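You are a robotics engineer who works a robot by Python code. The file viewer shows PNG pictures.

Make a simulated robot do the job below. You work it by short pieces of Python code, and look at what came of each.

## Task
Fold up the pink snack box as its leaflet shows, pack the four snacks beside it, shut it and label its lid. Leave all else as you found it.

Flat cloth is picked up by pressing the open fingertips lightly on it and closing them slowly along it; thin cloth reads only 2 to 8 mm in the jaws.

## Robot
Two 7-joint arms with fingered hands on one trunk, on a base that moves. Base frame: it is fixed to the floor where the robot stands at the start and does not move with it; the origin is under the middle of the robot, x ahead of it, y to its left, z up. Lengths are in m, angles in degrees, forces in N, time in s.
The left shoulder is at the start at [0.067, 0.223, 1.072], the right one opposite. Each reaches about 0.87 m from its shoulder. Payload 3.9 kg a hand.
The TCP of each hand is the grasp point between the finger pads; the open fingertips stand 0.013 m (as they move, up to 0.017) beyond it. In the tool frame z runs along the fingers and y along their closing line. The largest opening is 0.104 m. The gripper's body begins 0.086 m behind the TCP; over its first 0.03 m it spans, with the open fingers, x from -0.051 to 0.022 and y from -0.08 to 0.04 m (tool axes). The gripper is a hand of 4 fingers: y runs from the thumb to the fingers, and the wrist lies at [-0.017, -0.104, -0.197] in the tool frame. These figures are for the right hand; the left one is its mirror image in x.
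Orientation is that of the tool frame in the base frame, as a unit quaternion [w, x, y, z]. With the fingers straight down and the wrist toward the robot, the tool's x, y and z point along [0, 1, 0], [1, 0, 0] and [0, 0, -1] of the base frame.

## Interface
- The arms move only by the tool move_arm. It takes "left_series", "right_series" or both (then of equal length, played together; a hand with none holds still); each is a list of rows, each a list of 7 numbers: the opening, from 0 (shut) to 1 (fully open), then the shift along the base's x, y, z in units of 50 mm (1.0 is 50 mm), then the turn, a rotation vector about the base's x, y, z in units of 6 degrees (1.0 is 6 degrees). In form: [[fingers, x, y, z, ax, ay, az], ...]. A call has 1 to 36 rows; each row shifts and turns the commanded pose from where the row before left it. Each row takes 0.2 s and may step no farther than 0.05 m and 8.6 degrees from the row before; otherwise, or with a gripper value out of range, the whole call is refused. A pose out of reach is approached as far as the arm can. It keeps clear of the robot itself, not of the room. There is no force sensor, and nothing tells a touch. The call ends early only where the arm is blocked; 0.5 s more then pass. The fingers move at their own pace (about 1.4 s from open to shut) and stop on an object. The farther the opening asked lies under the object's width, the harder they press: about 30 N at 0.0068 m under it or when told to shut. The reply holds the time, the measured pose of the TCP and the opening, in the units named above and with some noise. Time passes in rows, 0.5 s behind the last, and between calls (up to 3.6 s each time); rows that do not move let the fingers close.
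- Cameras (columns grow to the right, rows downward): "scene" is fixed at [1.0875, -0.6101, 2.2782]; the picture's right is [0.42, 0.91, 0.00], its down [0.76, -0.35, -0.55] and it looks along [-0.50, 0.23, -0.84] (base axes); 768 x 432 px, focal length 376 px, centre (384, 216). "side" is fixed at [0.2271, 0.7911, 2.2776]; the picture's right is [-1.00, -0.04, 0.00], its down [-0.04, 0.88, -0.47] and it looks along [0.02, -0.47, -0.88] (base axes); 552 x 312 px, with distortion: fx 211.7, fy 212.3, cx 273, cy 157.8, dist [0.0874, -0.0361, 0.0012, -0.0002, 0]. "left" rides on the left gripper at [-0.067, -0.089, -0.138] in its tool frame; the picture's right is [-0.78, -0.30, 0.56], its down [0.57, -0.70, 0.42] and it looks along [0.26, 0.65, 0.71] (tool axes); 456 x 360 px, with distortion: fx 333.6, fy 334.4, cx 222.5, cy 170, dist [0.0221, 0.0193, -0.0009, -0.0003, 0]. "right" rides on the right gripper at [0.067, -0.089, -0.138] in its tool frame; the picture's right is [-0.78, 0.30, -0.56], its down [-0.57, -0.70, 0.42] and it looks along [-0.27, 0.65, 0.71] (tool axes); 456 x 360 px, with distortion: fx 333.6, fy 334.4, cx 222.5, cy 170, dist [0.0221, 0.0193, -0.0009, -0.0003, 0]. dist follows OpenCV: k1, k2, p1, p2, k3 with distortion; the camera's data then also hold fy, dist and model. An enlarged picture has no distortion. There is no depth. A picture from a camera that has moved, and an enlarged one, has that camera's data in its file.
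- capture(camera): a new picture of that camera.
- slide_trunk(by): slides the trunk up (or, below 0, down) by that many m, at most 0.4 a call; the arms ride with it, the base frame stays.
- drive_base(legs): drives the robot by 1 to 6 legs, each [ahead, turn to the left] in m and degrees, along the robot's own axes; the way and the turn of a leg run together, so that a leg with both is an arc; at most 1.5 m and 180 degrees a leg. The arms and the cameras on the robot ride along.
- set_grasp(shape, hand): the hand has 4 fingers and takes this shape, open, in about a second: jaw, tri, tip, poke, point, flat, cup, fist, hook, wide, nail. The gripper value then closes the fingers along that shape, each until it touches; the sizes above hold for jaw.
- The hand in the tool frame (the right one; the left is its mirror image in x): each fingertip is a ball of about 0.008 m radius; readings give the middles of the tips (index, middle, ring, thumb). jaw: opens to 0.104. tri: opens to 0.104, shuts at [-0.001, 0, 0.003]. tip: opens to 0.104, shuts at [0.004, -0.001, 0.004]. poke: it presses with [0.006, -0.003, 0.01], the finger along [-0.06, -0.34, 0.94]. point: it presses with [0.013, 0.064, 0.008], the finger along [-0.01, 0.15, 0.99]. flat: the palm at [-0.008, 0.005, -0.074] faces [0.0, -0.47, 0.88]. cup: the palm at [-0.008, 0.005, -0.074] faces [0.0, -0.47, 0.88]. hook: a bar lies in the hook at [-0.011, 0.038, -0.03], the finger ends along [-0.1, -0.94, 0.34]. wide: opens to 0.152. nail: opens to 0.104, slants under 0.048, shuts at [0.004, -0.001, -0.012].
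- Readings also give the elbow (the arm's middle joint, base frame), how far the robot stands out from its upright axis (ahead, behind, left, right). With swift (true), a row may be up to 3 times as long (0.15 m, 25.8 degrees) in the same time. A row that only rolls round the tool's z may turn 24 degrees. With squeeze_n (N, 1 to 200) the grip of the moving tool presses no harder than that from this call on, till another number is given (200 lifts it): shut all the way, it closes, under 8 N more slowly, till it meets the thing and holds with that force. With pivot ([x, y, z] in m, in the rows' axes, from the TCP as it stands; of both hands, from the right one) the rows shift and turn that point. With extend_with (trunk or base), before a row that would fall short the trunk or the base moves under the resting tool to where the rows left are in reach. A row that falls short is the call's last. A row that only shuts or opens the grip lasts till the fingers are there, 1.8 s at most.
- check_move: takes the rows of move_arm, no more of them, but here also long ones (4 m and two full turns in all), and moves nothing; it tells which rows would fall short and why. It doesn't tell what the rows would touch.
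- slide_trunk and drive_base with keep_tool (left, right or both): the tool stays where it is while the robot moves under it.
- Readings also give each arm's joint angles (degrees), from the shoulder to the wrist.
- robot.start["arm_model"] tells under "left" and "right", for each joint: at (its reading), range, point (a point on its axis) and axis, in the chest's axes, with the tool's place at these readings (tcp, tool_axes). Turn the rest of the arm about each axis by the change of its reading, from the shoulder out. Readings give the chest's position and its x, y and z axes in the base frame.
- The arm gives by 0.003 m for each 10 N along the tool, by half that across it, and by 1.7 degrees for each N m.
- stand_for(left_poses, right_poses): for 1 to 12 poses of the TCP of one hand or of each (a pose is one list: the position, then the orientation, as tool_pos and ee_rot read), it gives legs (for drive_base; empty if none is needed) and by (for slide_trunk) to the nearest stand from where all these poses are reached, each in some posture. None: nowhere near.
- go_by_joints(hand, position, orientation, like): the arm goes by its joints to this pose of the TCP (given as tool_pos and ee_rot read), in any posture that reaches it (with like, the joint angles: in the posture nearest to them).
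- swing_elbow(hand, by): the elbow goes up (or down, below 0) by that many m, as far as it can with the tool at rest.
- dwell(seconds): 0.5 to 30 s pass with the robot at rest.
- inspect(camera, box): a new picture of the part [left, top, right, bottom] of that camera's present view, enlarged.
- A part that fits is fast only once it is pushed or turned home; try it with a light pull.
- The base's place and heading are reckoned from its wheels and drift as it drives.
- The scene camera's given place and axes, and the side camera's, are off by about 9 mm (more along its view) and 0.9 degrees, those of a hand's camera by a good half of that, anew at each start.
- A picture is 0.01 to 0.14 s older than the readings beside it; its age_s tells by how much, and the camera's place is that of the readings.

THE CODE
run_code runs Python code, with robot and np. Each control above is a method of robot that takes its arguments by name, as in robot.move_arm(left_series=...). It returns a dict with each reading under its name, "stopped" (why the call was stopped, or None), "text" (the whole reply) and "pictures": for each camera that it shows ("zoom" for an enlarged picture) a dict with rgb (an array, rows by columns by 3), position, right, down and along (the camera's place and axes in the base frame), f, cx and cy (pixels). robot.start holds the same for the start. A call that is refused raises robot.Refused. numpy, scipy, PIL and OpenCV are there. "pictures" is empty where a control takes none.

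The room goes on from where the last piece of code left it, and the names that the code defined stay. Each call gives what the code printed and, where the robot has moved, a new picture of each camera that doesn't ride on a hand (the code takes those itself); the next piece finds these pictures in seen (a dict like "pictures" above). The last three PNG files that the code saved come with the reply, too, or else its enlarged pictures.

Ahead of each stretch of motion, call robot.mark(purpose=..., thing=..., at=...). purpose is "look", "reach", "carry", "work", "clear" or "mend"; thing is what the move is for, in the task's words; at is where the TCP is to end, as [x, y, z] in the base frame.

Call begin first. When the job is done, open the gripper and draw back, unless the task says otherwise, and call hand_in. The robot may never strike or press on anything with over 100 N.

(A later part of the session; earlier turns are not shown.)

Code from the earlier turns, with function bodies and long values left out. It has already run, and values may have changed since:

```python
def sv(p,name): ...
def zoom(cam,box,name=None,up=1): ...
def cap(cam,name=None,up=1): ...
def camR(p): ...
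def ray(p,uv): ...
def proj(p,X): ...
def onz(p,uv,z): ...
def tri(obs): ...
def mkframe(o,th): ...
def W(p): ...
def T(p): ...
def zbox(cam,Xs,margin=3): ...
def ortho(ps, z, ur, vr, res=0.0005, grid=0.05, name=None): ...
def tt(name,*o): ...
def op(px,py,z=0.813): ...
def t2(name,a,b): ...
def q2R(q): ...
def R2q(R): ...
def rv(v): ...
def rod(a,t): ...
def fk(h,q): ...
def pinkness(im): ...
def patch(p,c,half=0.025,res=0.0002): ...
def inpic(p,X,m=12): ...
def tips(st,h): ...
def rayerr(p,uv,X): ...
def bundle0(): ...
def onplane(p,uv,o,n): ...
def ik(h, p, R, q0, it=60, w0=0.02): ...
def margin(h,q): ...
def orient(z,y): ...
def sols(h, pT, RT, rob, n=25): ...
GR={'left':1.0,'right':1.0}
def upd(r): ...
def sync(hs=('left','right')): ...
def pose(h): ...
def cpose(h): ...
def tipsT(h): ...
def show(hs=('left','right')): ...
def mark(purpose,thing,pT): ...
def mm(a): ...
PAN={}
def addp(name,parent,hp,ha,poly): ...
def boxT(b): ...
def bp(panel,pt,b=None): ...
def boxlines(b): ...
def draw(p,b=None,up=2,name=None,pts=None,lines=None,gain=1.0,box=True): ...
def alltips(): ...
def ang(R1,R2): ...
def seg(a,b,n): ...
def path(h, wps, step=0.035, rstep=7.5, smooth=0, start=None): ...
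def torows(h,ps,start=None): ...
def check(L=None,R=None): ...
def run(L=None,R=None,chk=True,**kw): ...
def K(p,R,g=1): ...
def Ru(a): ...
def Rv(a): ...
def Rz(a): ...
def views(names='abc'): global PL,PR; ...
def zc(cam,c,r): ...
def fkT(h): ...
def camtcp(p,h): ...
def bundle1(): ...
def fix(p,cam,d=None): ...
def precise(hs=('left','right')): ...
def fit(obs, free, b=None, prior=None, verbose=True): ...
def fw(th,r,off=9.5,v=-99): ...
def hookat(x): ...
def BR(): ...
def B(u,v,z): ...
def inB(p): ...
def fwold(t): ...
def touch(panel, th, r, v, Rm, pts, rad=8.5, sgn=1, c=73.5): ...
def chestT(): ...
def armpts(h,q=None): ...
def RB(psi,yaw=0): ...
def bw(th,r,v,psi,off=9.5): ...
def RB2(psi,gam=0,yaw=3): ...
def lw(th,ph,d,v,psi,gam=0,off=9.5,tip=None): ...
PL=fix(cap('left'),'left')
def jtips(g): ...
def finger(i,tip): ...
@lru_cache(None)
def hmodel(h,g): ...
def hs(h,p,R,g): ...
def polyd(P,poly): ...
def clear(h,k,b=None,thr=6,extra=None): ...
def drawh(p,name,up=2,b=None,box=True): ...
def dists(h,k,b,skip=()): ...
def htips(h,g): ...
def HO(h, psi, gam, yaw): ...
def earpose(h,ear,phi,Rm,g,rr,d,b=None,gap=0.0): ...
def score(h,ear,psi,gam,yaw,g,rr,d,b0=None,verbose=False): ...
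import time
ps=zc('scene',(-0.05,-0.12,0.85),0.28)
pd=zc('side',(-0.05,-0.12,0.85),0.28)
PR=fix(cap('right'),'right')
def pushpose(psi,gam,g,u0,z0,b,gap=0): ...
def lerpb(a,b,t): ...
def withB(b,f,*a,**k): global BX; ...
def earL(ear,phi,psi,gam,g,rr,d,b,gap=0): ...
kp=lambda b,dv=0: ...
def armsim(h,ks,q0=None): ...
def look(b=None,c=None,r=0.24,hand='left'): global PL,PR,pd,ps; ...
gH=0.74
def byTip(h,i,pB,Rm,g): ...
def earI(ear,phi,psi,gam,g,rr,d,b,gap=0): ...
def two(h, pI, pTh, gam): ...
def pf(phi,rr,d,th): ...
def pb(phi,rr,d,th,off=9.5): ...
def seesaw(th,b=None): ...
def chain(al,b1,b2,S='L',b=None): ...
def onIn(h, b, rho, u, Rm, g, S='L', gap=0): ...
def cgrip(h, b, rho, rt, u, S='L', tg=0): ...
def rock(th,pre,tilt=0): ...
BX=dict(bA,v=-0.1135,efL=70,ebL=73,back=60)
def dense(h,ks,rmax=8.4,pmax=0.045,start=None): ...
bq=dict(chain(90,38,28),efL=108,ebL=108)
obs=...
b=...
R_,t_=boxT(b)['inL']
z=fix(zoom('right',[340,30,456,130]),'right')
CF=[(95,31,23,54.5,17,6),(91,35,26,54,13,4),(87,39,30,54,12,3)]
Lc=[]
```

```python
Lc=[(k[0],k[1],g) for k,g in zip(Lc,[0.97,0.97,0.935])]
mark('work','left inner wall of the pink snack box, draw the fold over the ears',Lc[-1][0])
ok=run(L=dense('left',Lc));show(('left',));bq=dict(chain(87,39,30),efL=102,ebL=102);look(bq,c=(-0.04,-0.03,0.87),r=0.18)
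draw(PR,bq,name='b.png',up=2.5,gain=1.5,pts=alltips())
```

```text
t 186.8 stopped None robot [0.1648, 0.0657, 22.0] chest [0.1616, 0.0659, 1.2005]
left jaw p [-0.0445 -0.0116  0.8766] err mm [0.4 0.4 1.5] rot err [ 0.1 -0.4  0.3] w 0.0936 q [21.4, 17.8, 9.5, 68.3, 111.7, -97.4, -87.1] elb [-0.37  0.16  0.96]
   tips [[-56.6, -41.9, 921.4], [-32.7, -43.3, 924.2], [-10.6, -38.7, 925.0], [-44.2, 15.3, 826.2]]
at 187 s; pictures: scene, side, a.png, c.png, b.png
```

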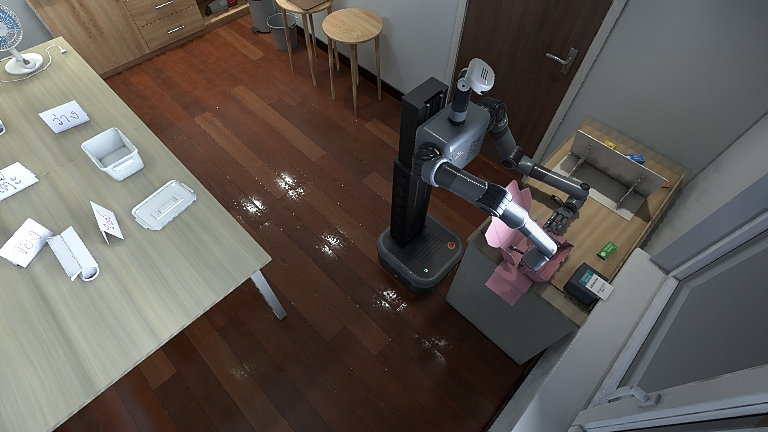

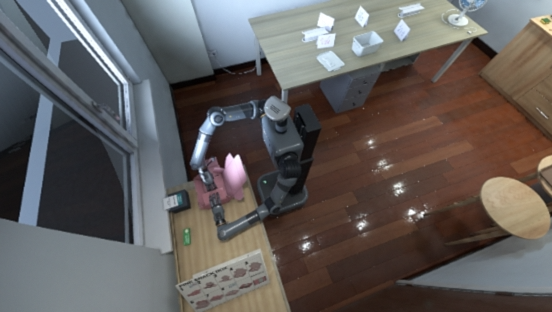

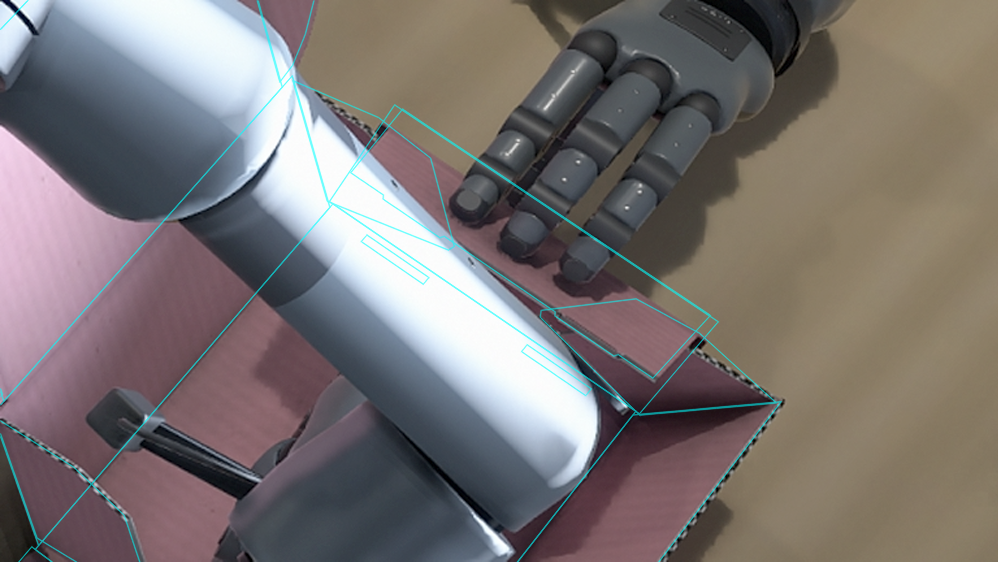

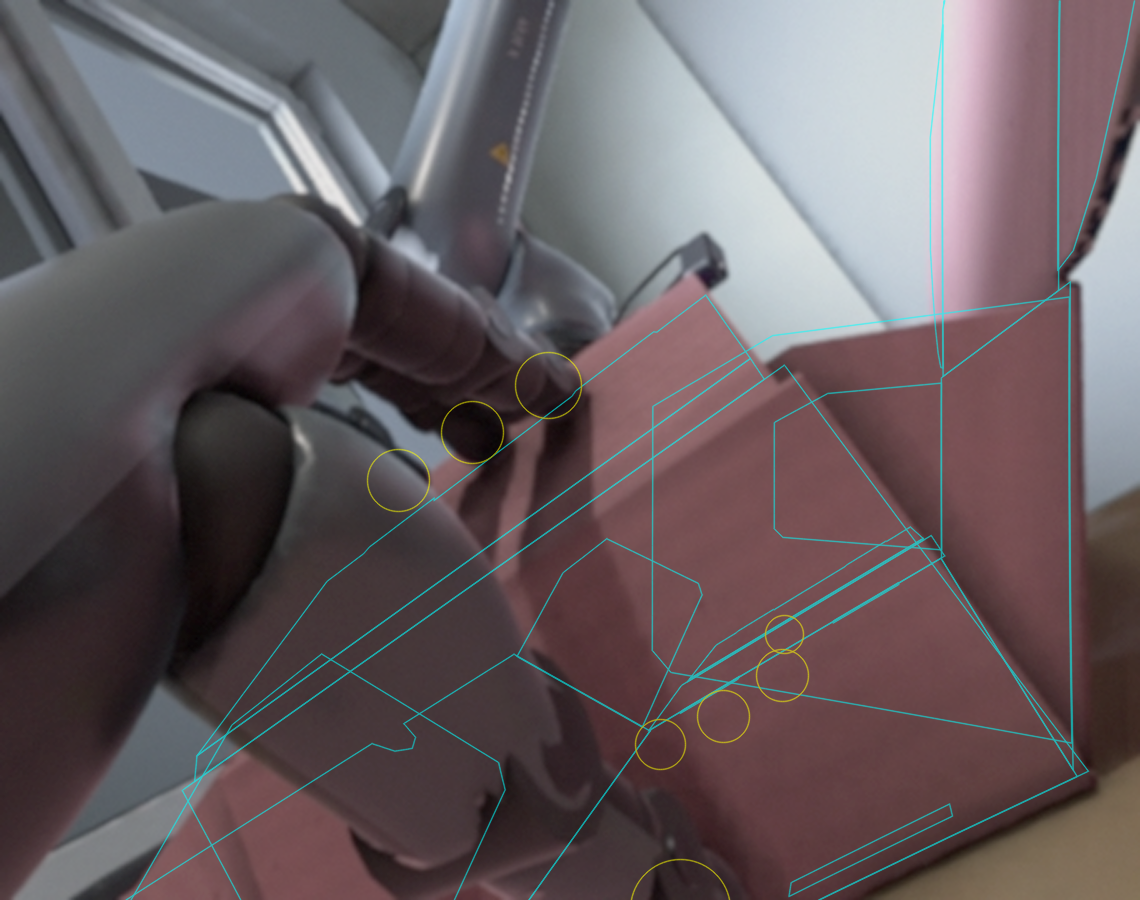

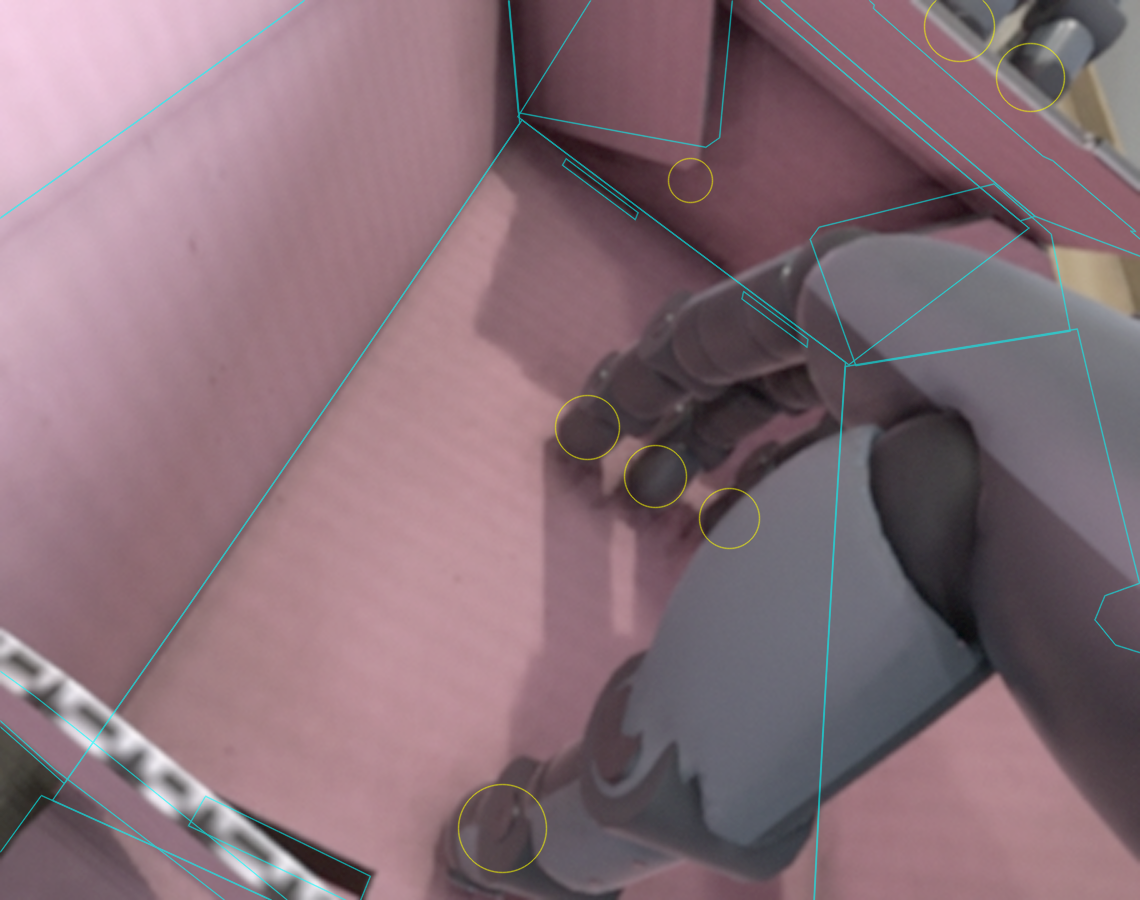

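```python
def RQ(yaw,tilt,side):
    # y horizontal direction yaw deg from +u toward +v, raised by tilt; z about down; side = roll about y
    y=Rz(yaw)@np.array([np.cos(np.radians(tilt)),0,np.sin(np.radians(tilt))]);R0=orient(np.array([0,0,-1.])+y*y[2],y)
    return BR()@rod(y,np.radians(side))@R0
def wallgap(h,k,b,panel,sel):
    C,r,N=hs(h,*k);R,t=boxT(b)[panel];Q=(C-t)@R;d=polyd(Q,PAN[panel][3])-r-0.001;m=np.array([n.startswith(sel) for n in N]);d=np.where(m,d,9);i=d.argmin()
    return d[i]*1000,N[i],Q[i]*1000
def fitR(yaw,tilt,side,g,vt,b):
    Rm=RQ(yaw,tilt,side);ut=120
    for _ in range(40):
        k=byTip('right',3,(ut,vt,9),Rm,g);d,n,Q=wallgap('right',k,b,'front',('idx','mid','ring'))
        if d<0.3: break
        ut-=min(d,8)
    return k,ut,n,Q
bU=dict(chain(90,48,42),front=90,back=88,efL=90,ebL=90,efR=78,ebR=75)
res=[]
for yaw in (35,42,50,58):
  for tilt in (12,20,28):
    for side in (-20,-10,0,10,20):
      for g in (0.35,0.5,0.65):
        k,ut,n,Q=fitR(yaw,tilt,side,g,-38,bU);D,N=dists('right',k,bU);fi=np.array([x.startswith(('idx','mid','ring')) for x in N]);th=np.array([x in('thumbtip','thumb2') for x in N])
        D['front']=np.where(fi,99,D['front']);D['base']=np.where(th,99,D['base']);D['BOARD']=np.where(th,99,D['BOARD']);D['CAB']=np.where(th,99,D['CAB'])
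        m=min((v.min(),kk,N[v.argmin()]) for kk,v in D.items())
        if Q[2]<-7 and Q[0]>103: res.append((round(m[0],1),m[1],m[2],yaw,tilt,side,g,round(ut),n,np.round(Q).tolist()))
res.sort(key=lambda t:-t[0])
for x in res[:16]: print(x)
```

```text
(np.float64(8.6), 'lid', 'cam', 50, 12, 10, 0.65, 42, 'idx0', [149.0, 23.0, -11.0])
(np.float64(7.3), 'front', 'thumb0', 50, 12, 10, 0.5, 48, 'idx0', [146.0, 15.0, -11.0])
(np.float64(6.7), 'dustR', 'cam', 50, 28, 20, 0.65, 44, 'idxtip', [124.0, 24.0, -9.0])
(np.float64(6.3), 'front', 'thumb0', 50, 20, 20, 0.65, 41, 'idxtip', [113.0, 28.0, -9.0])
(np.float64(4.6), 'front', 'thumb0', 50, 28, 20, 0.5, 52, 'idxtip', [116.0, 13.0, -9.0])
(np.float64(3.6), 'front', 'thumb0', 58, 28, 10, 0.65, 56, 'idx1', [148.0, 24.0, -10.0])
(np.float64(2.8), 'front', 'thumb0', 58, 12, 0, 0.65, 58, 'idx0', [147.0, 33.0, -11.0])
(np.float64(2.4), 'front', 'thumb0', 58, 20, 10, 0.65, 52, 'idx1', [149.0, 28.0, -11.0])
(np.float64(2.1), 'dustR', 'cam', 42, 20, 20, 0.5, 42, 'idxtip', [108.0, 11.0, -9.0])
(np.float64(1.9), 'front', 'thumb0', 50, 20, 20, 0.5, 50, 'idxtip', [108.0, 16.0, -9.0])
(np.float64(1.5), 'front', 'thumb0', 58, 28, 10, 0.5, 61, 'idx1', [152.0, 11.0, -9.0])
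(np.float64(0.5), 'front', 'thumbtip', 50, 12, 0, 0.35, 64, 'idx0', [152.0, 8.0, -10.0])
(np.float64(0.3), 'front', 'thumb0', 50, 28, 20, 0.35, 60, 'idxtip', [109.0, 3.0, -9.0])
(np.float64(0.0), 'lid', 'cam', 50, 20, 10, 0.5, 51, 'idx0', [154.0, 8.0, -8.0])
(np.float64(-0.6), 'front', 'thumb0', 58, 12, 0, 0.5, 65, 'idx0', [155.0, 19.0, -8.0])
(np.float64(-0.9), 'front', 'thumb0', 58, 12, 10, 0.65, 51, 'idx0', [149.0, 28.0, -11.0])
at 187 s; pictures: none, as the robot has not moved
```

```python
from scipy.optimize import minimize
bW=dict(BX,front=90,back=87,efL=90,ebL=90,efR=78,ebR=75)
def evalL(x,b,verbose=False):
    psi,gam,yw,g,zt,vt=x;g=round(float(np.clip(g,0,1)),2);Rm=HO('left',psi,gam,yw)
    k=K(bp('back',(-73.5-zt,vt,-9.3),b)-Rm@htips('left',g)[3],Rm,g)
    C,r,N=hs('left',*k);N=np.array(N);D,_=dists('left',k,b)
    tipm=np.isin(N,['idxtip','midtip','ringtip']);dis=tipm|np.isin(N,['idx2','mid2','ring2'])
    R,t=boxT(b)['inL'];Q=(C-t)@R*1000;gap=np.where(dis,-Q[:,2]-r*1000-1.3,99);i=gap.argmin();rho=Q[i,1]-195;uu=Q[i,0]
    D['inL']=np.where(dis,99,D['inL']+4);D['back']=np.where(np.isin(N,['thumbtip','thumb2']),99,D['back']+3);D['ebL']=np.where(np.isin(N,['thumbtip','thumb2']),99,D['ebL']+3)
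    for n in('topL','sideL'): D[n]=D[n]+2
    m=min((v.min(),kk,N[v.argmin()]) for kk,v in D.items())
    return k,gap[i],N[i],rho,uu,m
def costL(x,b,x0,rho0):
    k,gap,n,rho,uu,m=evalL(x,b)
    c=gap**2+0.03*(rho-rho0)**2+0.5*max(0,9-m[0])**2+0.3*max(0,abs(uu)-50)**2+0.3*max(0,38-x[4])**2+0.3*max(0,x[4]-55)**2+0.5*(x[5]-101)**2+2000*max(0,x[3]-1)**2
    return c+0.01*np.sum(((x-x0)*np.array([1,1,1,60,2,1]))**2)
x0=np.array([45,22,5,0.95,48,101.]);SOL=[]
for b1,b2,rho0 in ((14,8,40),(22,14,42),(30,22,44),(38,29,45),(45,36,45),(51,43,45),(56,49,45)):
    b_=chain(90,b1,b2,b=bW)
    s=minimize(costL,x0,args=(b_,x0,rho0),method='Powell',options=dict(xtol=0.02,ftol=1e-2,maxfev=500,direc=np.diag([4,4,4,0.05,3,2])))
    x0=s.x;k,gap,n,rho,uu,m=evalL(x0,b_);SOL.append((x0,b_));print(90+b1+b2,np.round(x0,2),round(gap,1),n,round(rho),round(uu),round(m[0],1),m[1:],np.round(inB(k[0])))
```

```text
112 [ 22.24  15.69 -50.8    0.79  45.06  99.46] 1.0 idxtip 56 -48 -6.7 ('dustL', np.str_('mid0')) [-65. 107.  89.]
126 [  9.69  19.69 -49.28   0.79  42.52 102.83] -0.7 idxtip 61 -56 -8.1 ('dustL', np.str_('idx1')) [-69.  99.  88.]
142 [  3.16  30.15 -47.76   0.79  44.86 102.35] -0.2 idxtip 69 -52 -9.5 ('dustL', np.str_('ring0')) [-67.  89.  88.]
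157 [  0.99  33.58 -50.38   0.71  36.87 101.45] 0.4 idxtip 59 -52 -9.1 ('dustL', np.str_('mid0')) [-67.  87.  75.]
171 [  2.19  36.22 -47.42   0.63  32.48 100.82] 1.8 idxtip 52 -54 -9.3 ('dustL', np.str_('palm')) [-67.  87.  66.]
184 [  2.11  36.2  -47.41   0.49  33.37 100.23] 1.2 midtip 28 -45 -10.1 ('dustL', np.str_('mid0')) [-71.  89.  62.]
195 [ -0.39  40.3  -53.95   0.46  34.49  99.18] 0.7 ringtip 7 -34 -8.7 ('dustL', np.str_('mid0')) [-69.  88.  60.]
at 187 s; pictures: none, as the robot has not moved
```

```python
def quick(psi,gam,yw,g,zt,b,vt=102):
    Rm=HO('left',psi,gam,yw);tp=htips('left',g);p=bp('back',(-73.5-zt,vt,-9.3),b)-Rm@tp[3];R,t=boxT(b)['inL'];Q=(p+tp[:3]@Rm.T-t)@R*1000
    i=Q[:,2].argmax();return -Q[i,2]-9.3,Q[i,1]-195,Q[i,0]
t0=time.time()
for b1,b2 in ((14,8),(30,22),(45,36),(54,46)):
    b_=chain(90,b1,b2,b=bW);res=[]
    for psi in (20,30,40,50,60,70):
      for gam in (15,25,35,45):
        for yw in (-10,0,10,20,30):
          for g in (0.7,0.85,1.0):
            for zt in (34,42,50,58):
              gap,rho,uu=quick(psi,gam,yw,g,zt,b_)
              if abs(gap)<3 and 24<rho<66 and abs(uu)<58:
                k,gap,n,rho,uu,m=evalL([psi,gam,yw,g,zt,102],b_);res.append((round(m[0],1),m[1],str(m[2]),psi,gam,yw,g,zt,str(n),round(gap,1),round(rho),round(uu)))
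    res.sort(key=lambda t:-t[0]);print(90+b1+b2,len(res),time.time()-t0)
    for x in res[:9]: print('  ',x)
```

```text
112 0 2.806063175201416
142 27 5.5165183544158936
   (np.float64(1.7), 'sideL', 'thumb2', 50, 15, 0, 1.0, 58, 'ringtip', np.float64(-0.5), 35, 28)
   (np.float64(0.6), 'dustL', 'palm', 40, 25, -10, 1.0, 42, 'ringtip', np.float64(-0.6), 33, 21)
   (np.float64(0.2), 'BOARD', 'wrist', 40, 15, 0, 0.7, 58, 'ringtip', np.float64(-2.6), 32, -4)
   (np.float64(-0.6), 'sideL', 'thumb2', 40, 15, 10, 1.0, 58, 'ringtip', np.float64(0.1), 64, 13)
   (np.float64(-2.2), 'BOARD', 'wrist', 40, 15, 0, 0.85, 50, 'ringtip', np.float64(-2.1), 36, 7)
   (np.float64(-2.9), 'dustL', 'palm', 40, 25, -10, 0.85, 50, 'ringtip', np.float64(-0.5), 29, 10)
   (np.float64(-3.4), 'dustL', 'thumb0', 30, 25, 0, 0.85, 58, 'ringtip', np.float64(2.6), 60, -5)
   (np.float64(-3.9), 'dustL', 'palm', 40, 25, -10, 0.7, 58, 'ringtip', np.float64(-0.4), 25, -2)
   (np.float64(-4.5), 'BOARD', 'wrist', 40, 15, 0, 1.0, 42, 'ringtip', np.float64(-1.7), 40, 18)
171 56 7.573169231414795
   (np.float64(4.1), 'dustL', 'palm', 40, 25, 0, 0.7, 50, 'ringtip', np.float64(1.4), 29, -3)
   (np.float64(3.3), 'sideL', 'thumb2', 40, 25, 0, 0.85, 42, 'ringtip', np.float64(2.9), 35, 8)
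   (np.float64(2.9), 'sideL', 'thumb2', 40, 25, 10, 0.7, 50, 'ringtip', np.float64(-0.8), 43, -8)
   (np.float64(1.8), 'sideL', 'thumb2', 50, 15, 10, 0.85, 50, 'ringtip', np.float64(-2.8), 37, 13)
   (np.float64(1.6), 'sideL', 'thumb2', 30, 25, 10, 0.7, 42, 'ringtip', np.float64(2.9), 48, -17)
   (np.float64(0.9), 'sideL', 'thumb2', 40, 25, 10, 0.85, 42, 'ringtip', np.float64(0.5), 50, 2)
   (np.float64(0.7), 'dustL', 'thumb0', 50, 25, 10, 0.85, 58, 'ringtip', np.float64(1.9), 45, 11)
   (np.float64(0.5), 'sideL', 'thumb2', 40, 25, 20, 0.7, 50, 'ringtip', np.float64(-2.8), 56, -14)
   (np.float64(0.1), 'sideL', 'thumb2', 30, 35, 10, 0.85, 34, 'ringtip', np.float64(-2.3), 65, -12)
190 50 9.524413108825684
   (np.float64(3.7), 'sideL', 'thumb2', 50, 25, 10, 0.7, 50, 'ringtip', np.float64(-0.8), 35, 0)
   (np.float64(2.6), 'sideL', 'thumb2', 60, 15, 10, 0.85, 58, 'ringtip', np.float64(-0.5), 30, 19)
   (np.float64(2.4), 'dustL', 'thumb0', 60, 25, 10, 0.85, 58, 'ringtip', np.float64(-0.9), 34, 18)
   (np.float64(2.1), 'sideL', 'thumb2', 40, 25, 10, 0.7, 34, 'ringtip', np.float64(-2.3), 40, -7)
   (np.float64(1.5), 'dustL', 'thumb0', 50, 35, 10, 0.85, 42, 'ringtip', np.float64(-1.4), 48, 11)
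   (np.float64(1.4), 'sideL', 'thumb2', 50, 25, 10, 0.85, 42, 'ringtip', np.float64(0.8), 41, 12)
   (np.float64(1.3), 'sideL', 'thumb2', 50, 25, 20, 0.7, 50, 'ringtip', np.float64(1.7), 49, -6)
   (np.float64(1.1), 'dustL', 'thumb0', 50, 35, 20, 0.7, 50, 'ringtip', np.float64(0.1), 54, -7)
   (np.float64(0.5), 'sideL', 'thumb2', 50, 25, 0, 1.0, 34, 'ringtip', np.float64(-1.0), 28, 29)
at 187 s; pictures: none, as the robot has not moved
```

```python
bRest=dict(chain(60,20,9),efL=82,ebL=82)
# left: release
p0,R0=cpose('left')
Ll=[byTip('left',1,p,HO('left',psi,gam,yw),g) for p,psi,gam,yw,g in (((-4,78,118),0,30,0,.935),((-6,92,127),5,29,0,.935),((-9,110,131),11,28,-2,.935),((-12,130,130),18,27,-5,.935),((-15,148,125),25,26,-8,.935),((-17,161,120),31,25,-11,.935))]
for k,b_ in zip(Ll,[chain(93,26,20),chain(87,22,15),chain(80,20,11),chain(72,20,9),chain(65,20,9),bRest]): print(np.round(inB(k[0])),clear('left',k,dict(b_,efL=90,ebL=90),8))
print([np.round(P[5],2) for q,e,P in armsim('left',Ll)[-1:]])
# right: regrip
TH=(43,-38)
def kR(yaw,tilt,side,g,z,th=TH): return byTip('right',3,(th[0],th[1],z),RQ(yaw,tilt,side),g)
for yaw,tilt,g in ((30,22,.9),(35,22,.95),(35,24,1),(40,22,1)):
    k=kR(yaw,tilt,20,g,9);print(yaw,tilt,g,wallgap('right',k,BX,'front',('idx','mid','ring')),clear('right',k,bRest,10))
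for th in (65,75,85,90):
    best=min(((abs(wallgap('right',kR(np.interp(t,[0,1],[35,52]),23,20,round(np.interp(t,[0,1],[.95,.63]),2),9),dict(BX,front=th),'front',('idx','mid','ring'))[0]),t) for t in np.linspace(0,1.1,23)))
    t=best[1];print(th,best,wallgap('right',kR(np.interp(t,[0,1],[35,52]),23,20,round(np.interp(t,[0,1],[.95,.63]),2),9),dict(BX,front=th),'front',('idx','mid','ring')))
```

```text
[-15. 110.  71.] ['inL/midtip 0']
[-22. 123.  80.] ['inL/midtip -3']
[-32. 138.  86.] ['inL/midtip -6']
[-43. 154.  87.] ['inL/idxtip -9']
[-52. 168.  85.] ['inL/idxtip -9']
[-60. 175.  83.] ['inL/idxtip -8']
[array([-0.17,  0.27,  0.89])]
30 22 0.9 (np.float64(0.4344128338747482), 'idx2', array([155.4042,  16.5887,  -5.4398])) ['base/thumbtip 0', 'front/idx2 0', 'BOARD/thumbtip 2']
35 22 0.95 (np.float64(-1.6441922359752514), 'idx2', array([150.2159,  28.5687,  -6.9214])) ['base/thumbtip 0', 'front/idx2 -2', 'BOARD/thumbtip 2']
35 24 1 (np.float64(0.9065929174967439), 'idx2', array([155.4386,  29.9067,  -5.329 ])) ['base/thumbtip 0', 'front/idx2 1', 'BOARD/thumbtip 2']
40 22 1 (np.float64(-4.8296532947971205), 'idx2', array([149.8356,  37.7544,  -3.2689])) ['base/thumbtip 0', 'front/idx2 -5', 'BOARD/thumbtip 2']
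65 (np.float64(1.0171349112076686), np.float64(0.1)) (np.float64(1.0171349112076686), 'idx2', array([153.353 ,  25.6732,  -8.6263]))
75 (np.float64(0.6560245356106087), np.float64(0.45)) (np.float64(-0.6560245356106087), 'idx1', array([153.0817,  21.5177,  -7.3202]))
85 (np.float64(0.5631153107476848), np.float64(0.8)) (np.float64(-0.5631153107476848), 'idx1', array([145.3648,  21.0573,  -9.9369]))
90 (np.float64(0.48258359405293616), np.float64(0.9500000000000001)) (np.float64(-0.48258359405293616), 'idxtip', array([117.4005,  27.386 ,  -8.5174]))
at 187 s; pictures: none, as the robot has not moved
```

```python
TH=(42,-38)
def kRt(t,z=9): return kR(np.interp(t,[0,1],[27,51]),np.interp(t,[0,0.5,1],[13,15,23]),np.interp(t,[0,1],[14,20]),round(np.interp(t,[0,1],[.9,.65]),3),z,TH)
k=kRt(0);print(np.round(inB(k[0]+htips('right',k[2])@k[1].T)),clear('right',k,bRest,14))
for t in np.linspace(0,1,6):
    k=kRt(t);ths=np.arange(50,96,1.0);gp=[wallgap('right',k,dict(BX,front=x),'front',('idx','mid','ring')) for x in ths]
    ok_=[i for i,x in enumerate(gp) if x[0]>0 and x[2][2]<0];i=ok_[0] if ok_ else -1
    print(round(t,1),ths[i],gp[i][1],np.round(gp[i][2]),clear('right',k,dict(bRest,front=ths[i]),8))
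p0,R0=cpose('right');k0=kRt(0);Rs=seg((p0,R0,gH),k0,6)
wps=[(p0+[0,0,0.016],),(p0+[0.008,0.004,0.05],Rs[0][1],gH),(B(38,-25,88),Rs[2][1],0.82),(k0[0]+[-0.012,0,0.07],Rs[4][1],0.9),(k0[0]+[0,0,0.052],k0[1],0.9),(k0[0]+[0,0,0.012],k0[1],0.9)]
Rr=path('right',wps,step=0.03,rstep=8.3,smooth=1)+[kRt(0,12),kRt(0,5),kRt(0,1.5)]
for k in Rr: print(np.round(inB(k[0])),round(k[2],2),clear('right',k,bRest,7))
Rw=[kRt(t,1.5) for t in (0.2,0.4,0.6,0.8,1.0)]
for q,e,P in armsim('right',Rr+Rw)[::4]: print(np.round(q),round(e,4),np.round(P[3],2),np.round(P[5],2))
check(None,Rr+dense('right',Rw,start=Rr[-1]))
```

```text
[[130.  21.  35.]
 [143.   2.  29.]
 [153. -18.  28.]
 [ 42. -38.   9.]] ['base/thumbtip 0', 'front/idx1 4', 'BOARD/thumbtip 2', 'CAB/thumbtip 14', 'PRINTER/ring2 14']
0.0 54.0 idx1 [154.  14.  -8.] ['base/thumbtip 0', 'front/idx1 0', 'BOARD/thumbtip 2']
0.2 61.0 idx1 [149.  18. -10.] ['base/thumbtip 0', 'front/idx1 0', 'BOARD/thumbtip 2']
0.4 69.0 idx1 [154.  17.  -8.] ['base/thumbtip 0', 'front/idx1 1', 'BOARD/thumbtip 2']
0.6 76.0 idx1 [153.  19. -10.] ['base/thumbtip 0', 'front/idx1 1', 'BOARD/thumbtip 2']
0.8 83.0 idx1 [153.  18. -10.] ['base/thumbtip 0', 'front/idx1 1', 'BOARD/thumbtip 2']
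1.0 92.0 idxtip [117.  27.  -9.] ['base/thumbtip 0', 'front/idxtip 0', 'BOARD/thumbtip 2']
[ -6. -48.  21.] 0.74 ['BOARD/midtip 10']
[ -3. -47.  38.] 0.74 []
[  3. -44.  54.] 0.74 []
[ 14. -38.  66.] 0.77 []
[ 26. -32.  77.] 0.79 []
[ 38. -26.  86.] 0.82 []
[ 51. -21.  90.] 0.85 []
[ 64. -18.  91.] 0.87 []
[ 75. -15.  90.] 0.9 []
[ 83. -14.  84.] 0.9 []
[ 88. -14.  72.] 0.9 []
[ 89. -14.  55.] 0.9 []
[ 89. -14.  35.] 0.9 []
[ 89. -14.  26.] 0.9 ['base/thumbtip 3', 'front/idx1 4', 'BOARD/thumbtip 5']
[ 89. -14.  19.] 0.9 ['base/thumbtip -4', 'front/idx1 2', 'BOARD/thumbtip -2', 'CAB/thumbtip 10']
[ 89. -14.  16.] 0.9 ['base/thumbtip -8', 'front/idx1 1', 'BOARD/thumbtip -6', 'CAB/thumbtip 6']
[ 106.   23. -137.   71. -160.  -40.  -97.] 0.0 [-0.21 -0.36  1.29] [ 0.   -0.27  1.03]
[ 113.   30. -137.   79. -148.  -27.  -88.] 0.0 [-0.22 -0.38  1.33] [-0.02 -0.28  1.07]
[ 110.   33. -131.   79. -135.   -8.  -82.] 0.0 [-0.22 -0.39  1.32] [-0.03 -0.26  1.07]
[  94.   35. -118.   75. -137.    4.  -89.] 0.0 [-0.21 -0.42  1.25] [-0.04 -0.25  1.01]
[  91.   34. -118.   71. -139.   -3.  -90.] 0.0 [-0.21 -0.42  1.23] [-0.03 -0.26  0.98]
[  85.   34. -115.   61. -148.  -30.  -96.] 0.0 [-0.21 -0.43  1.2 ] [ 0.   -0.3   0.96]
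every row is in reach
at 187 s; pictures: scene, side
```

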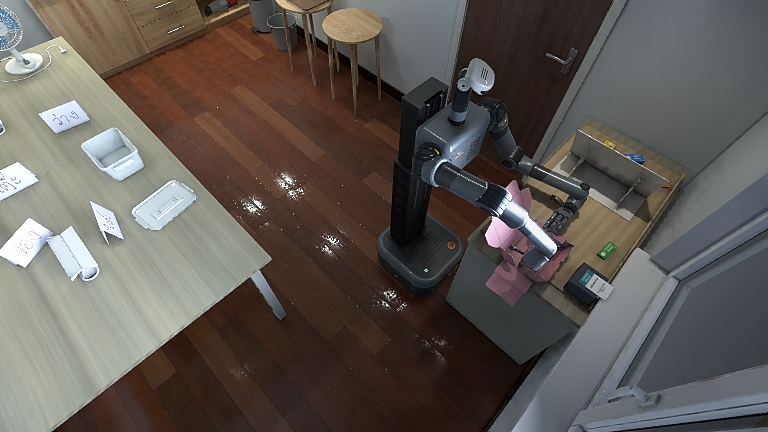

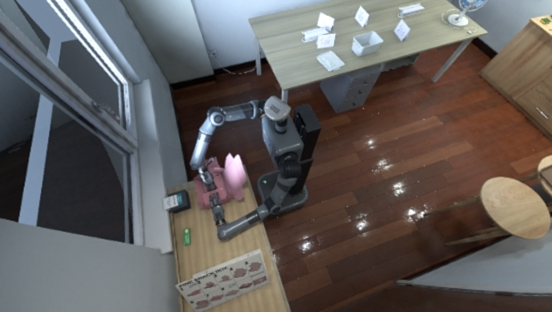

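```python
def qg(h,ks,g0=None):
    g=GR[h] if g0 is None else g0;out=[]
    for i,k in enumerate(ks):
        if abs(k[2]-g)>=0.034: g=k[2]
        out.append((k[0],k[1],g))
    return out
Ll=[byTip('left',1,p,HO('left',psi,gam,yw),g) for p,psi,gam,yw,g in (((-4,79,118),0,30,0,.935),((-6,95,127),5,29,0,.935),((-9,115,131),11,28,-2,.935),((-12,137,130),18,27,-5,.935),((-15,156,125),25,26,-8,.935),((-17,169,120),31,25,-11,.935))]
Ll=dense('left',Ll)
R1=[K(*cpose('right'),gH)]*len(Ll)+qg('right',Rr)
mark('mend','front wall of the pink snack box, to hold it upright during the roll',R1[-1][0])
ok=run(Ll,R1);show();look(bRest,c=(-0.02,-0.05,0.87),r=0.2,hand='right')
```

```text
t 192.7 stopped None robot [0.1648, 0.0657, 22.0] chest [0.1625, 0.0663, 1.2008]
left jaw p [-0.0887  0.0694  0.8966] err mm [1.9 0.4 0.2] rot err [ 0.3 -0.3  0.2] w 0.0925 q [-5.0, 19.0, 17.5, 97.9, 115.1, -74.4, -55.4] elb [-0.51  0.18  0.93]
   tips [[-65.3, 46.8, 943.9], [-46.7, 56.2, 933.5], [-29.9, 68.6, 924.3], [-120.9, 82.4, 851.2]]
right jaw p [ 0.0597 -0.1272  0.8384] err mm [-1.3 -1.   9.2] rot err [-0.5  0.5 -0.2] w 0.0932 q [93.3, 34.3, -117.7, 73.8, -136.1, 4.2, -89.1] elb [-0.21 -0.42  1.24]
   tips [[100.6, -91.8, 849.0], [112.3, -110.0, 843.9], [124.4, -130.9, 842.2], [12.2, -151.8, 823.4]]
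at 193 s; pictures: scene, side, a.png, b.png, c.png
```

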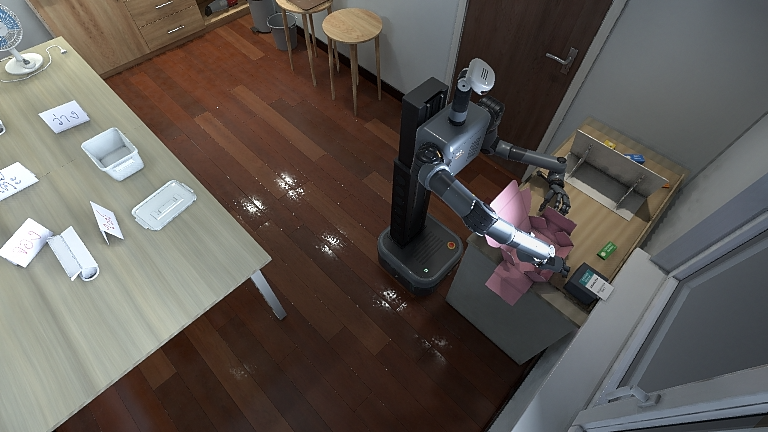

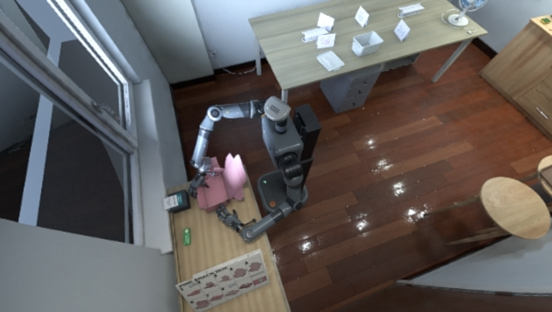

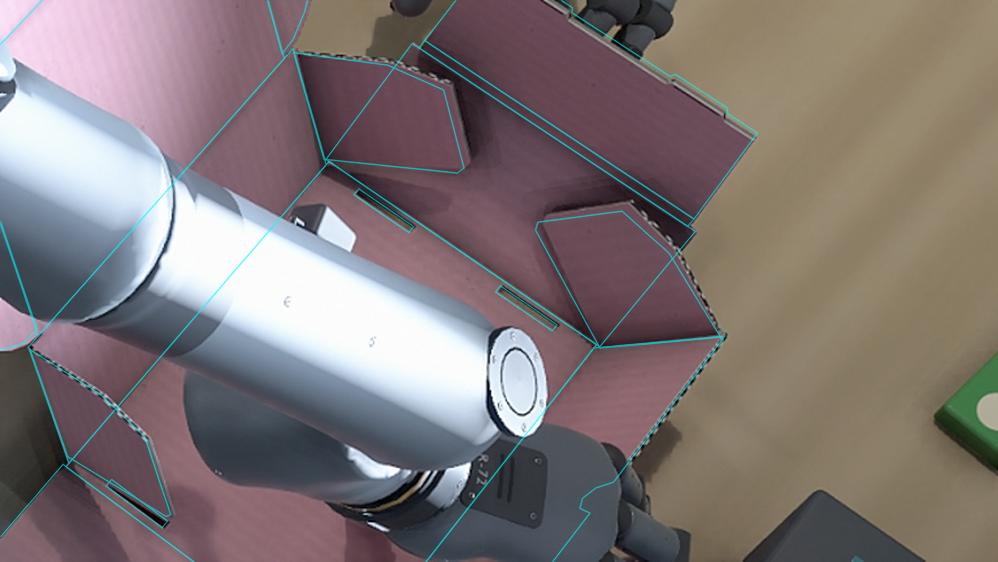

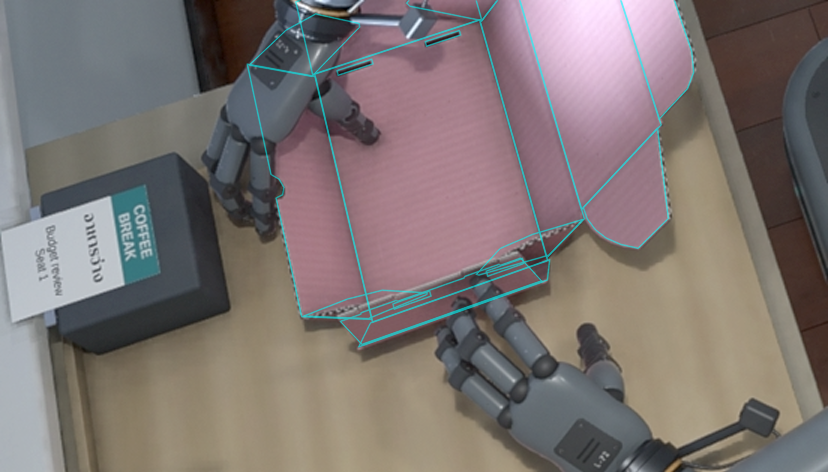

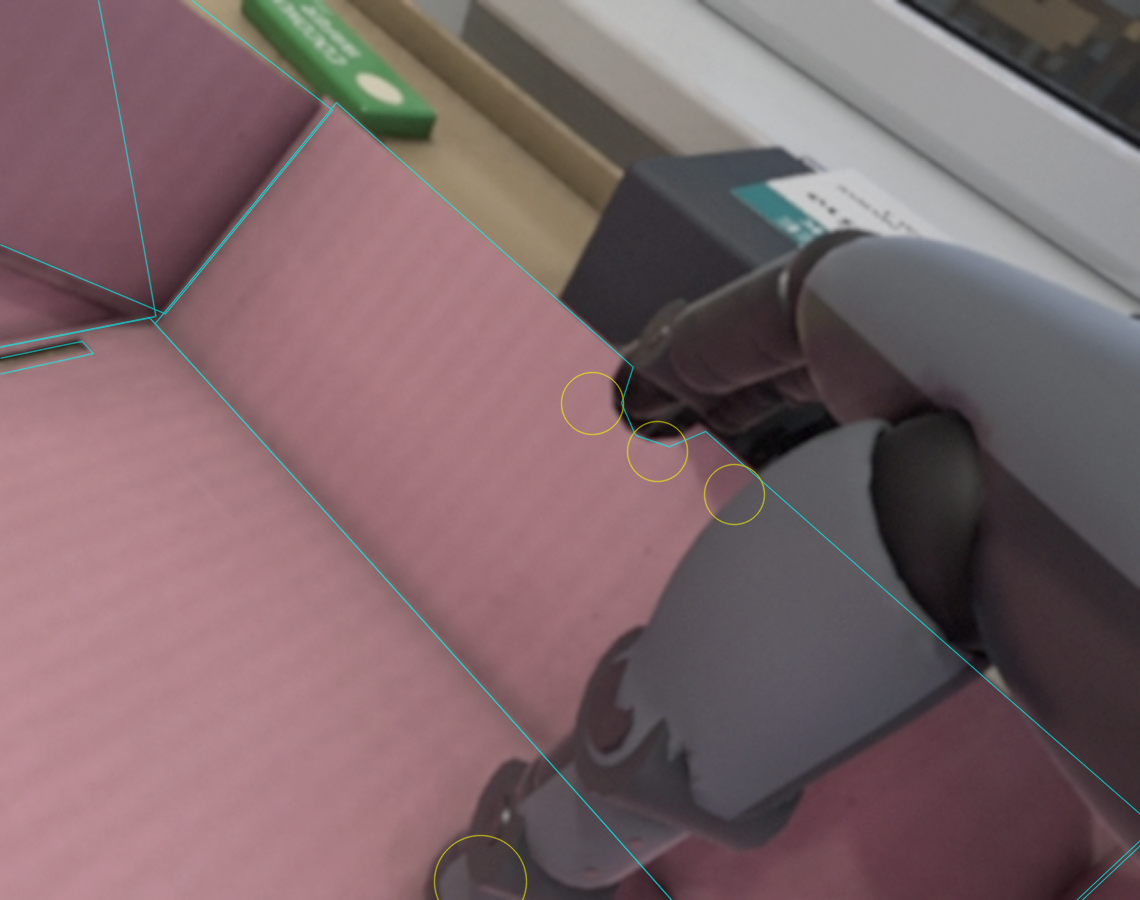

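```python
bW=dict(BX,front=90,efL=90,ebL=90,efR=78,ebR=75)
def costL(x,b,x0,rho0):
    k,gap,n,rho,uu,m=evalL(list(x)+[103],b)
    c=gap**2+0.02*(rho-rho0)**2+0.6*max(0,7-m[0])**2+0.3*max(0,abs(uu)-50)**2+0.3*max(0,40-x[4])**2+0.3*max(0,x[4]-58)**2+3000*max(0,x[3]-1)**2
    return c+0.02*np.sum(((x-x0)*np.array([1,1,1,40,1.5]))**2)
SOL=[];x0=np.array([42,22,8,0.8,48.])
for b1,b2,th,rho0 in ((54,46,83,42),(47,38,83,42),(39,30,83,42),(32,23,82,42),(29,21,74,42),(28,20,65,43),(27,19,54,44)):
    b_=dict(chain(90,b1,b2,b=bW),back=th)
    sim=np.vstack([x0]+[x0+d for d in np.diag([4,3,4,0.06,3])])
    s=minimize(costL,x0,args=(b_,x0,rho0),method='Nelder-Mead',options=dict(initial_simplex=sim,maxfev=260,xatol=0.05,fatol=0.01))
    x0=s.x;k,gap,n,rho,uu,m=evalL(list(x0)+[103],b_);SOL.insert(0,(x0,b_,k));print(90+b1+b2,th,np.round(x0,2),round(gap,1),n,round(rho),round(uu),round(m[0],1),m[1],m[2],np.round(inB(k[0])))
```

```text
190 83 [46.42 26.39 10.25  0.7  46.83] 0.1 ringtip 37 -6 6.5 sideL thumb2 [-59.  86.  74.]
175 83 [42.79 26.79  8.14  0.75 49.32] -0.1 ringtip 41 -4 6.5 sideL thumb2 [-59.  85.  80.]
159 83 [40.6  22.64  5.33  0.81 52.41] -0.1 ringtip 42 -1 6.7 sideL thumb2 [-58.  87.  87.]
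145 82 [38.43 19.39  0.99  0.86 53.57] -0.1 ringtip 43 1 7.2 dustL thumb0 [-58.  90.  92.]
140 74 [37.92 17.77 -0.94  0.91 53.91] -0.1 ringtip 43 -3 8.4 back thumb1 [-63.  92.  92.]
138 65 [36.56 17.76 -2.42  0.95 54.6 ] -0.0 ringtip 43 -9 7.1 BOARD wrist [-71.  92.  90.]
136 54 [34.8  18.54 -5.22  1.   56.15] -0.0 ringtip 43 -16 5.9 back thumb1 [-79.  92.  87.]
at 193 s; pictures: none, as the robot has not moved
```

```python
Rw=[kRt(t,1.5) for t in (0.2,0.4,0.6,0.8,0.94)]
def kL(x,th,off=0,vt=103):
    psi,gam,yw,g,zt=x;g=round(float(min(g,1)),2);Rm=HO('left',psi,gam,yw)
    return K(bp('back',(-73.5-zt,vt,-9.3-off),dict(BX,back=th))-Rm@htips('left',g)[3],Rm,g)
kA=kL([35,20.5,-5,1,54],55,off=3)
p0,R0=cpose('left');La=seg((p0,R0,.935),kA,6)
La=[(k[0]+BR()@np.array([du,0,dz])/1000,k[1],g) for k,du,dz,g in zip(La,(-3,-5,-5,-4,-2,0),(2,4,5,4,2,0),(.935,1,1,1,1,1))]
for k,b_ in zip(La,[chain(68,20,9),chain(76,20,10),chain(83,21,12),chain(89,23,14),chain(90,25,17),chain(90,28,20)]):
    b_=dict(b_,front=90,efL=90,ebL=92);R_,t_=boxT(b_)['inL'];print(np.round(inB(k[0])),clear('left',k,b_,7,extra=Rw[-1]),np.round((k[0]+htips('left',k[2])[:3]@k[1].T-t_)@R_*1000)[:,1:].tolist())
L1=[K(p0,R0,.935)]*3+La
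mark('work','front wall upright, left side wall up',La[-1][0])
ok=run(L1,dense('right',Rw));show();bq=dict(chain(90,28,20),front=90,efL=90,ebL=100);look(bq,c=(-0.04,-0.03,0.87),r=0.18)
```

```text
[-66. 168.  85.] ['inL/idxtip 2'] [[253.0, -11.0], [241.0, -16.0], [230.0, -27.0]]
[-71. 152.  87.] ['inL/idxtip 6'] [[254.0, -15.0], [241.0, -18.0], [228.0, -27.0]]
[-74. 137.  88.] [] [[252.0, -20.0], [240.0, -20.0], [225.0, -26.0]]
[-77. 121.  88.] [] [[251.0, -23.0], [239.0, -21.0], [223.0, -24.0]]
[-78. 106.  86.] ['back/thumbtip 2', 'ebL/thumbtip 3', 'inL/midtip 5'] [[256.0, -18.0], [244.0, -14.0], [229.0, -15.0]]
[-79.  90.  84.] ['back/thumb2 -0', 'ebL/thumb2 0', 'inL/ringtip -3'] [[264.0, -13.0], [252.0, -7.0], [237.0, -6.0]]
t 194.9 stopped None robot [0.1648, 0.0657, 22.1] chest [0.1625, 0.0664, 1.2011]
left jaw p [-0.1076 -0.0237  0.8978] err mm [1.4 0.7 0.3] rot err [ 0.2 -0.4  0.3] w 0.1015 q [-7.7, 12.7, 8.6, 103.9, 112.2, -70.0, -52.5] elb [-0.52  0.14  0.92]
   tips [[-82.7, -43.4, 948.7], [-62.9, -38.2, 937.9], [-44.5, -26.8, 925.0], [-142.8, -10.4, 852.3]]
right jaw p [ 0.0407 -0.1176  0.844 ] err mm [ 1.5  3.5 11. ] rot err [ 0.1 -0.3 -0.3] w 0.0732 q [87.6, 34.2, -117.2, 63.5, -143.4, -27.8, -96.8] elb [-0.21 -0.43  1.21]
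   tips [[57.0, -80.5, 860.1], [74.3, -91.1, 852.7], [92.7, -105.1, 849.7], [14.4, -144.7, 826.7]]
at 195 s; pictures: scene, side, a.png, b.png, c.png
```

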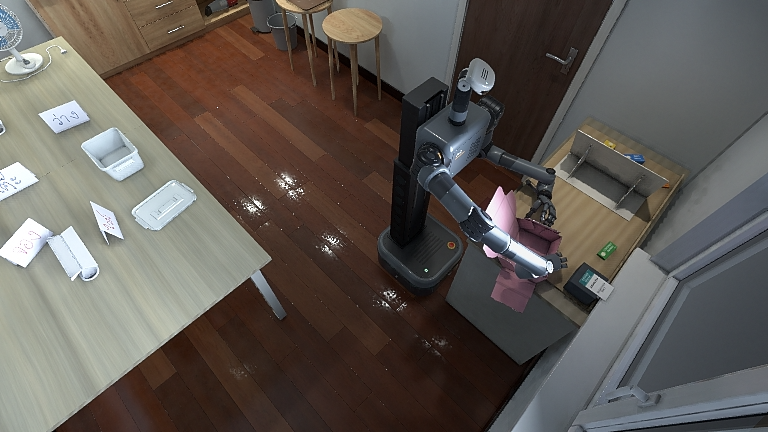

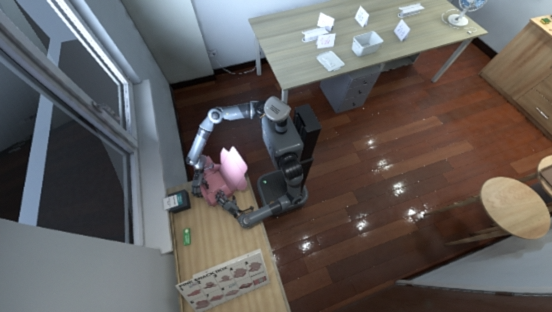

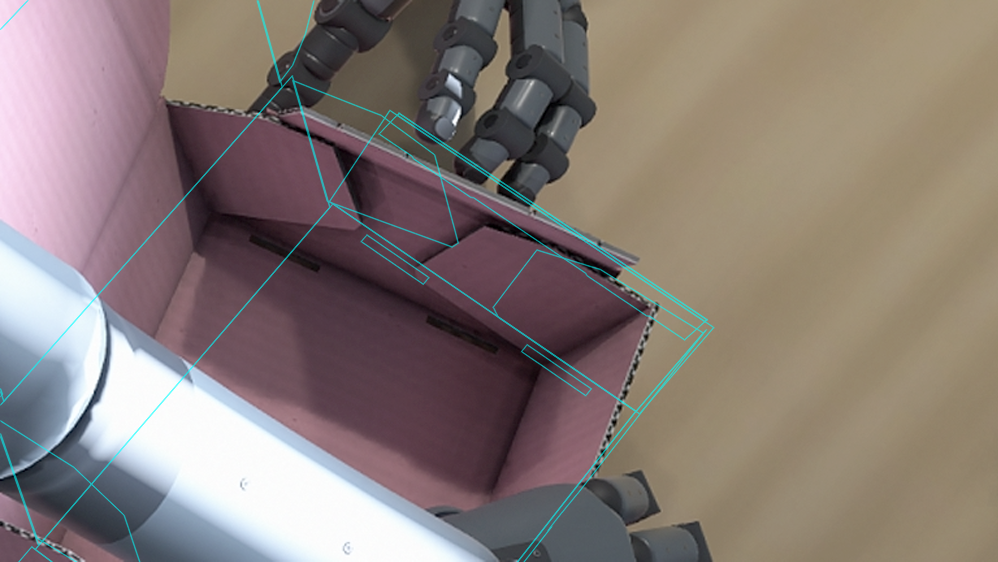

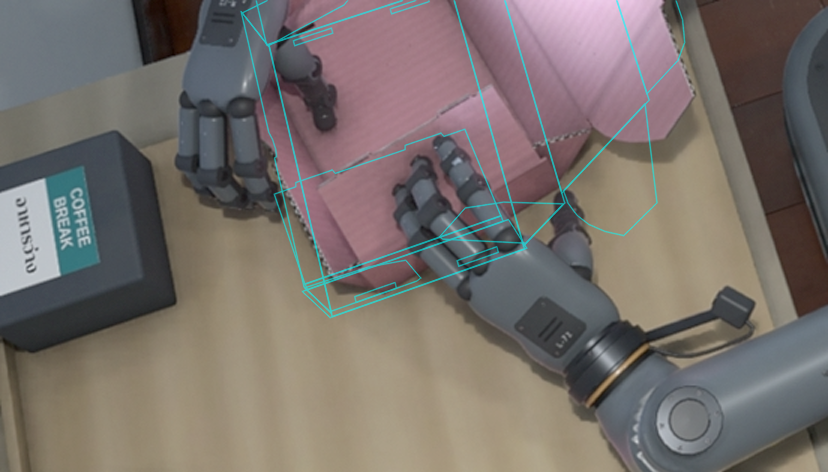

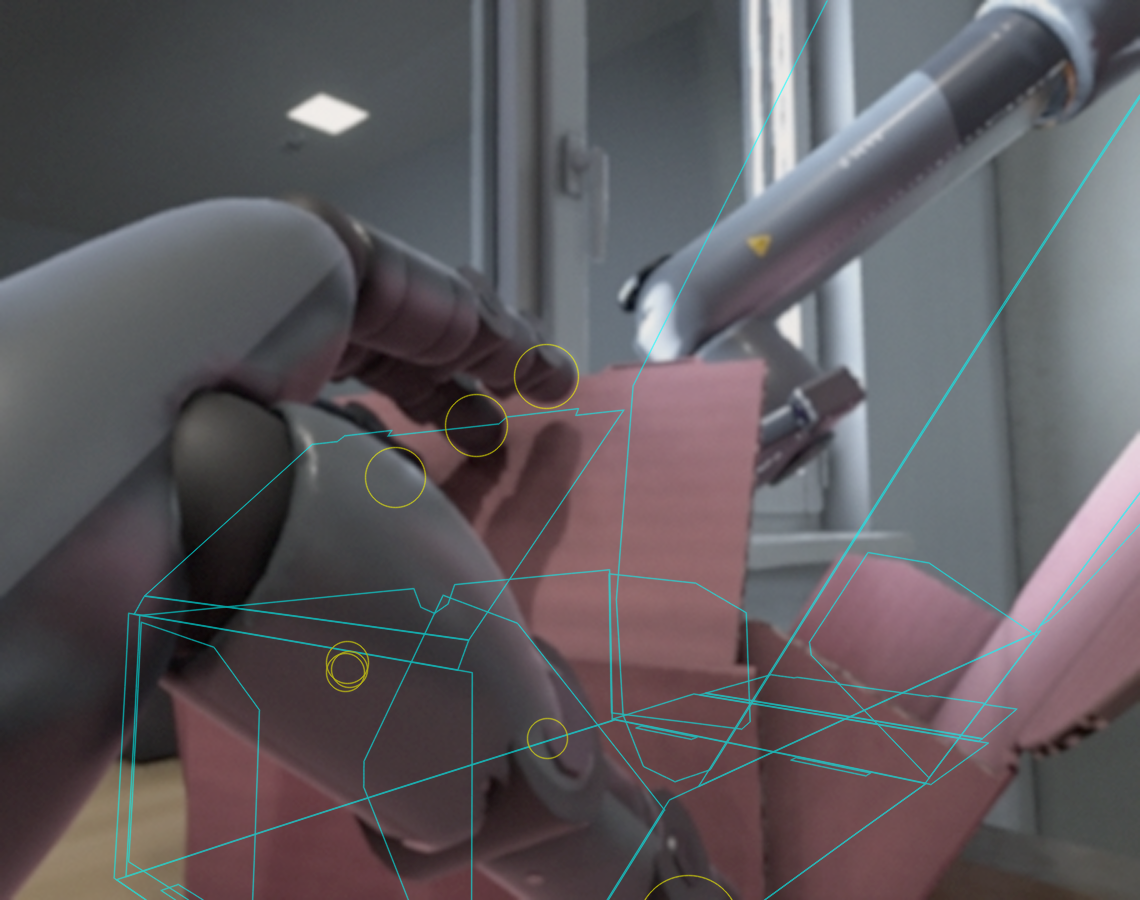

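```python
obs=[(ps,'base',(-39,109,0.8),(285,253),1.3),(ps,'base',(39,109,0.8),(462,334),1.3),(ps,'front',(146.5,113),(656,305),1.3),(ps,'back',(-146.7,113),(163,99),1.3),(ps,'inL',(68.2,266.3),(638,260),1.3),(PL,'inL',(-68.2,266.3),(765,361),2.5),(PL,'sideL',(-75.2,189.3),(755,667),2.5),(PL,'back',(-146.7,113),(1015,770),2.5),(pd,'inL',(-68.2,266.3),(491,86),1.5),(pd,'inL',(68.2,266.3),(318,184),1.5),(pd,'front',(146.5,113),(333,280),1.5),(pd,'back',(-146.7,113),(590,127),1.5),(ps,'efL',(129,182),(484,228),1.3),(ps,'ebL',(-129,182),(334,148),1.3),(ps,'base',(73.5,113,0.8),(541,370),1.3)]
b=fit(obs,['u','v','yaw','sideL','topL','inL','efL','ebL','front','back'],dict(chain(92,22,15),efL=100,ebL=100,front=72,u=-0.05,v=-0.13,yaw=10),prior={'topL':8,'inL':8})
b2=fit(obs,['u','v','z','roll','pitch','yaw','sideL','topL','inL','efL','ebL','front','back'],b,prior={'topL':8,'inL':8})
look(b2,c=(-0.05,-0.12,0.87),r=0.24,hand='right')
```

```text
{'u': np.float64(-40.0), 'v': np.float64(-133.1), 'yaw': np.float64(14.0), 'sideL': np.float64(87.7), 'topL': np.float64(22.2), 'inL': np.float64(14.9), 'efL': np.float64(91.4), 'ebL': np.float64(94.6), 'front': np.float64(74.2), 'back': np.float64(56.0)} res mm [0.7 0.8 0.4 0.7 0.4 0.4 0.4 1.1 1.1 2.3 2.2 0.7 0.7 1.1 2.3]
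{'u': np.float64(-40.0), 'v': np.float64(-133.1), 'z': np.float64(813.5), 'roll': np.float64(-0.3), 'pitch': np.float64(0.0), 'yaw': np.float64(14.0), 'sideL': np.float64(88.6), 'topL': np.float64(21.5), 'inL': np.float64(14.0), 'efL': np.float64(91.4), 'ebL': np.float64(94.5), 'front': np.float64(74.1), 'back': np.float64(56.1)} res mm [1.1 1.2 0.2 0.6 0.4 0.4 0.7 1.  1.1 2.3 1.6 1.1 0.7 0.9 2. ]
at 195 s; pictures: a.png, b.png, c.png
```

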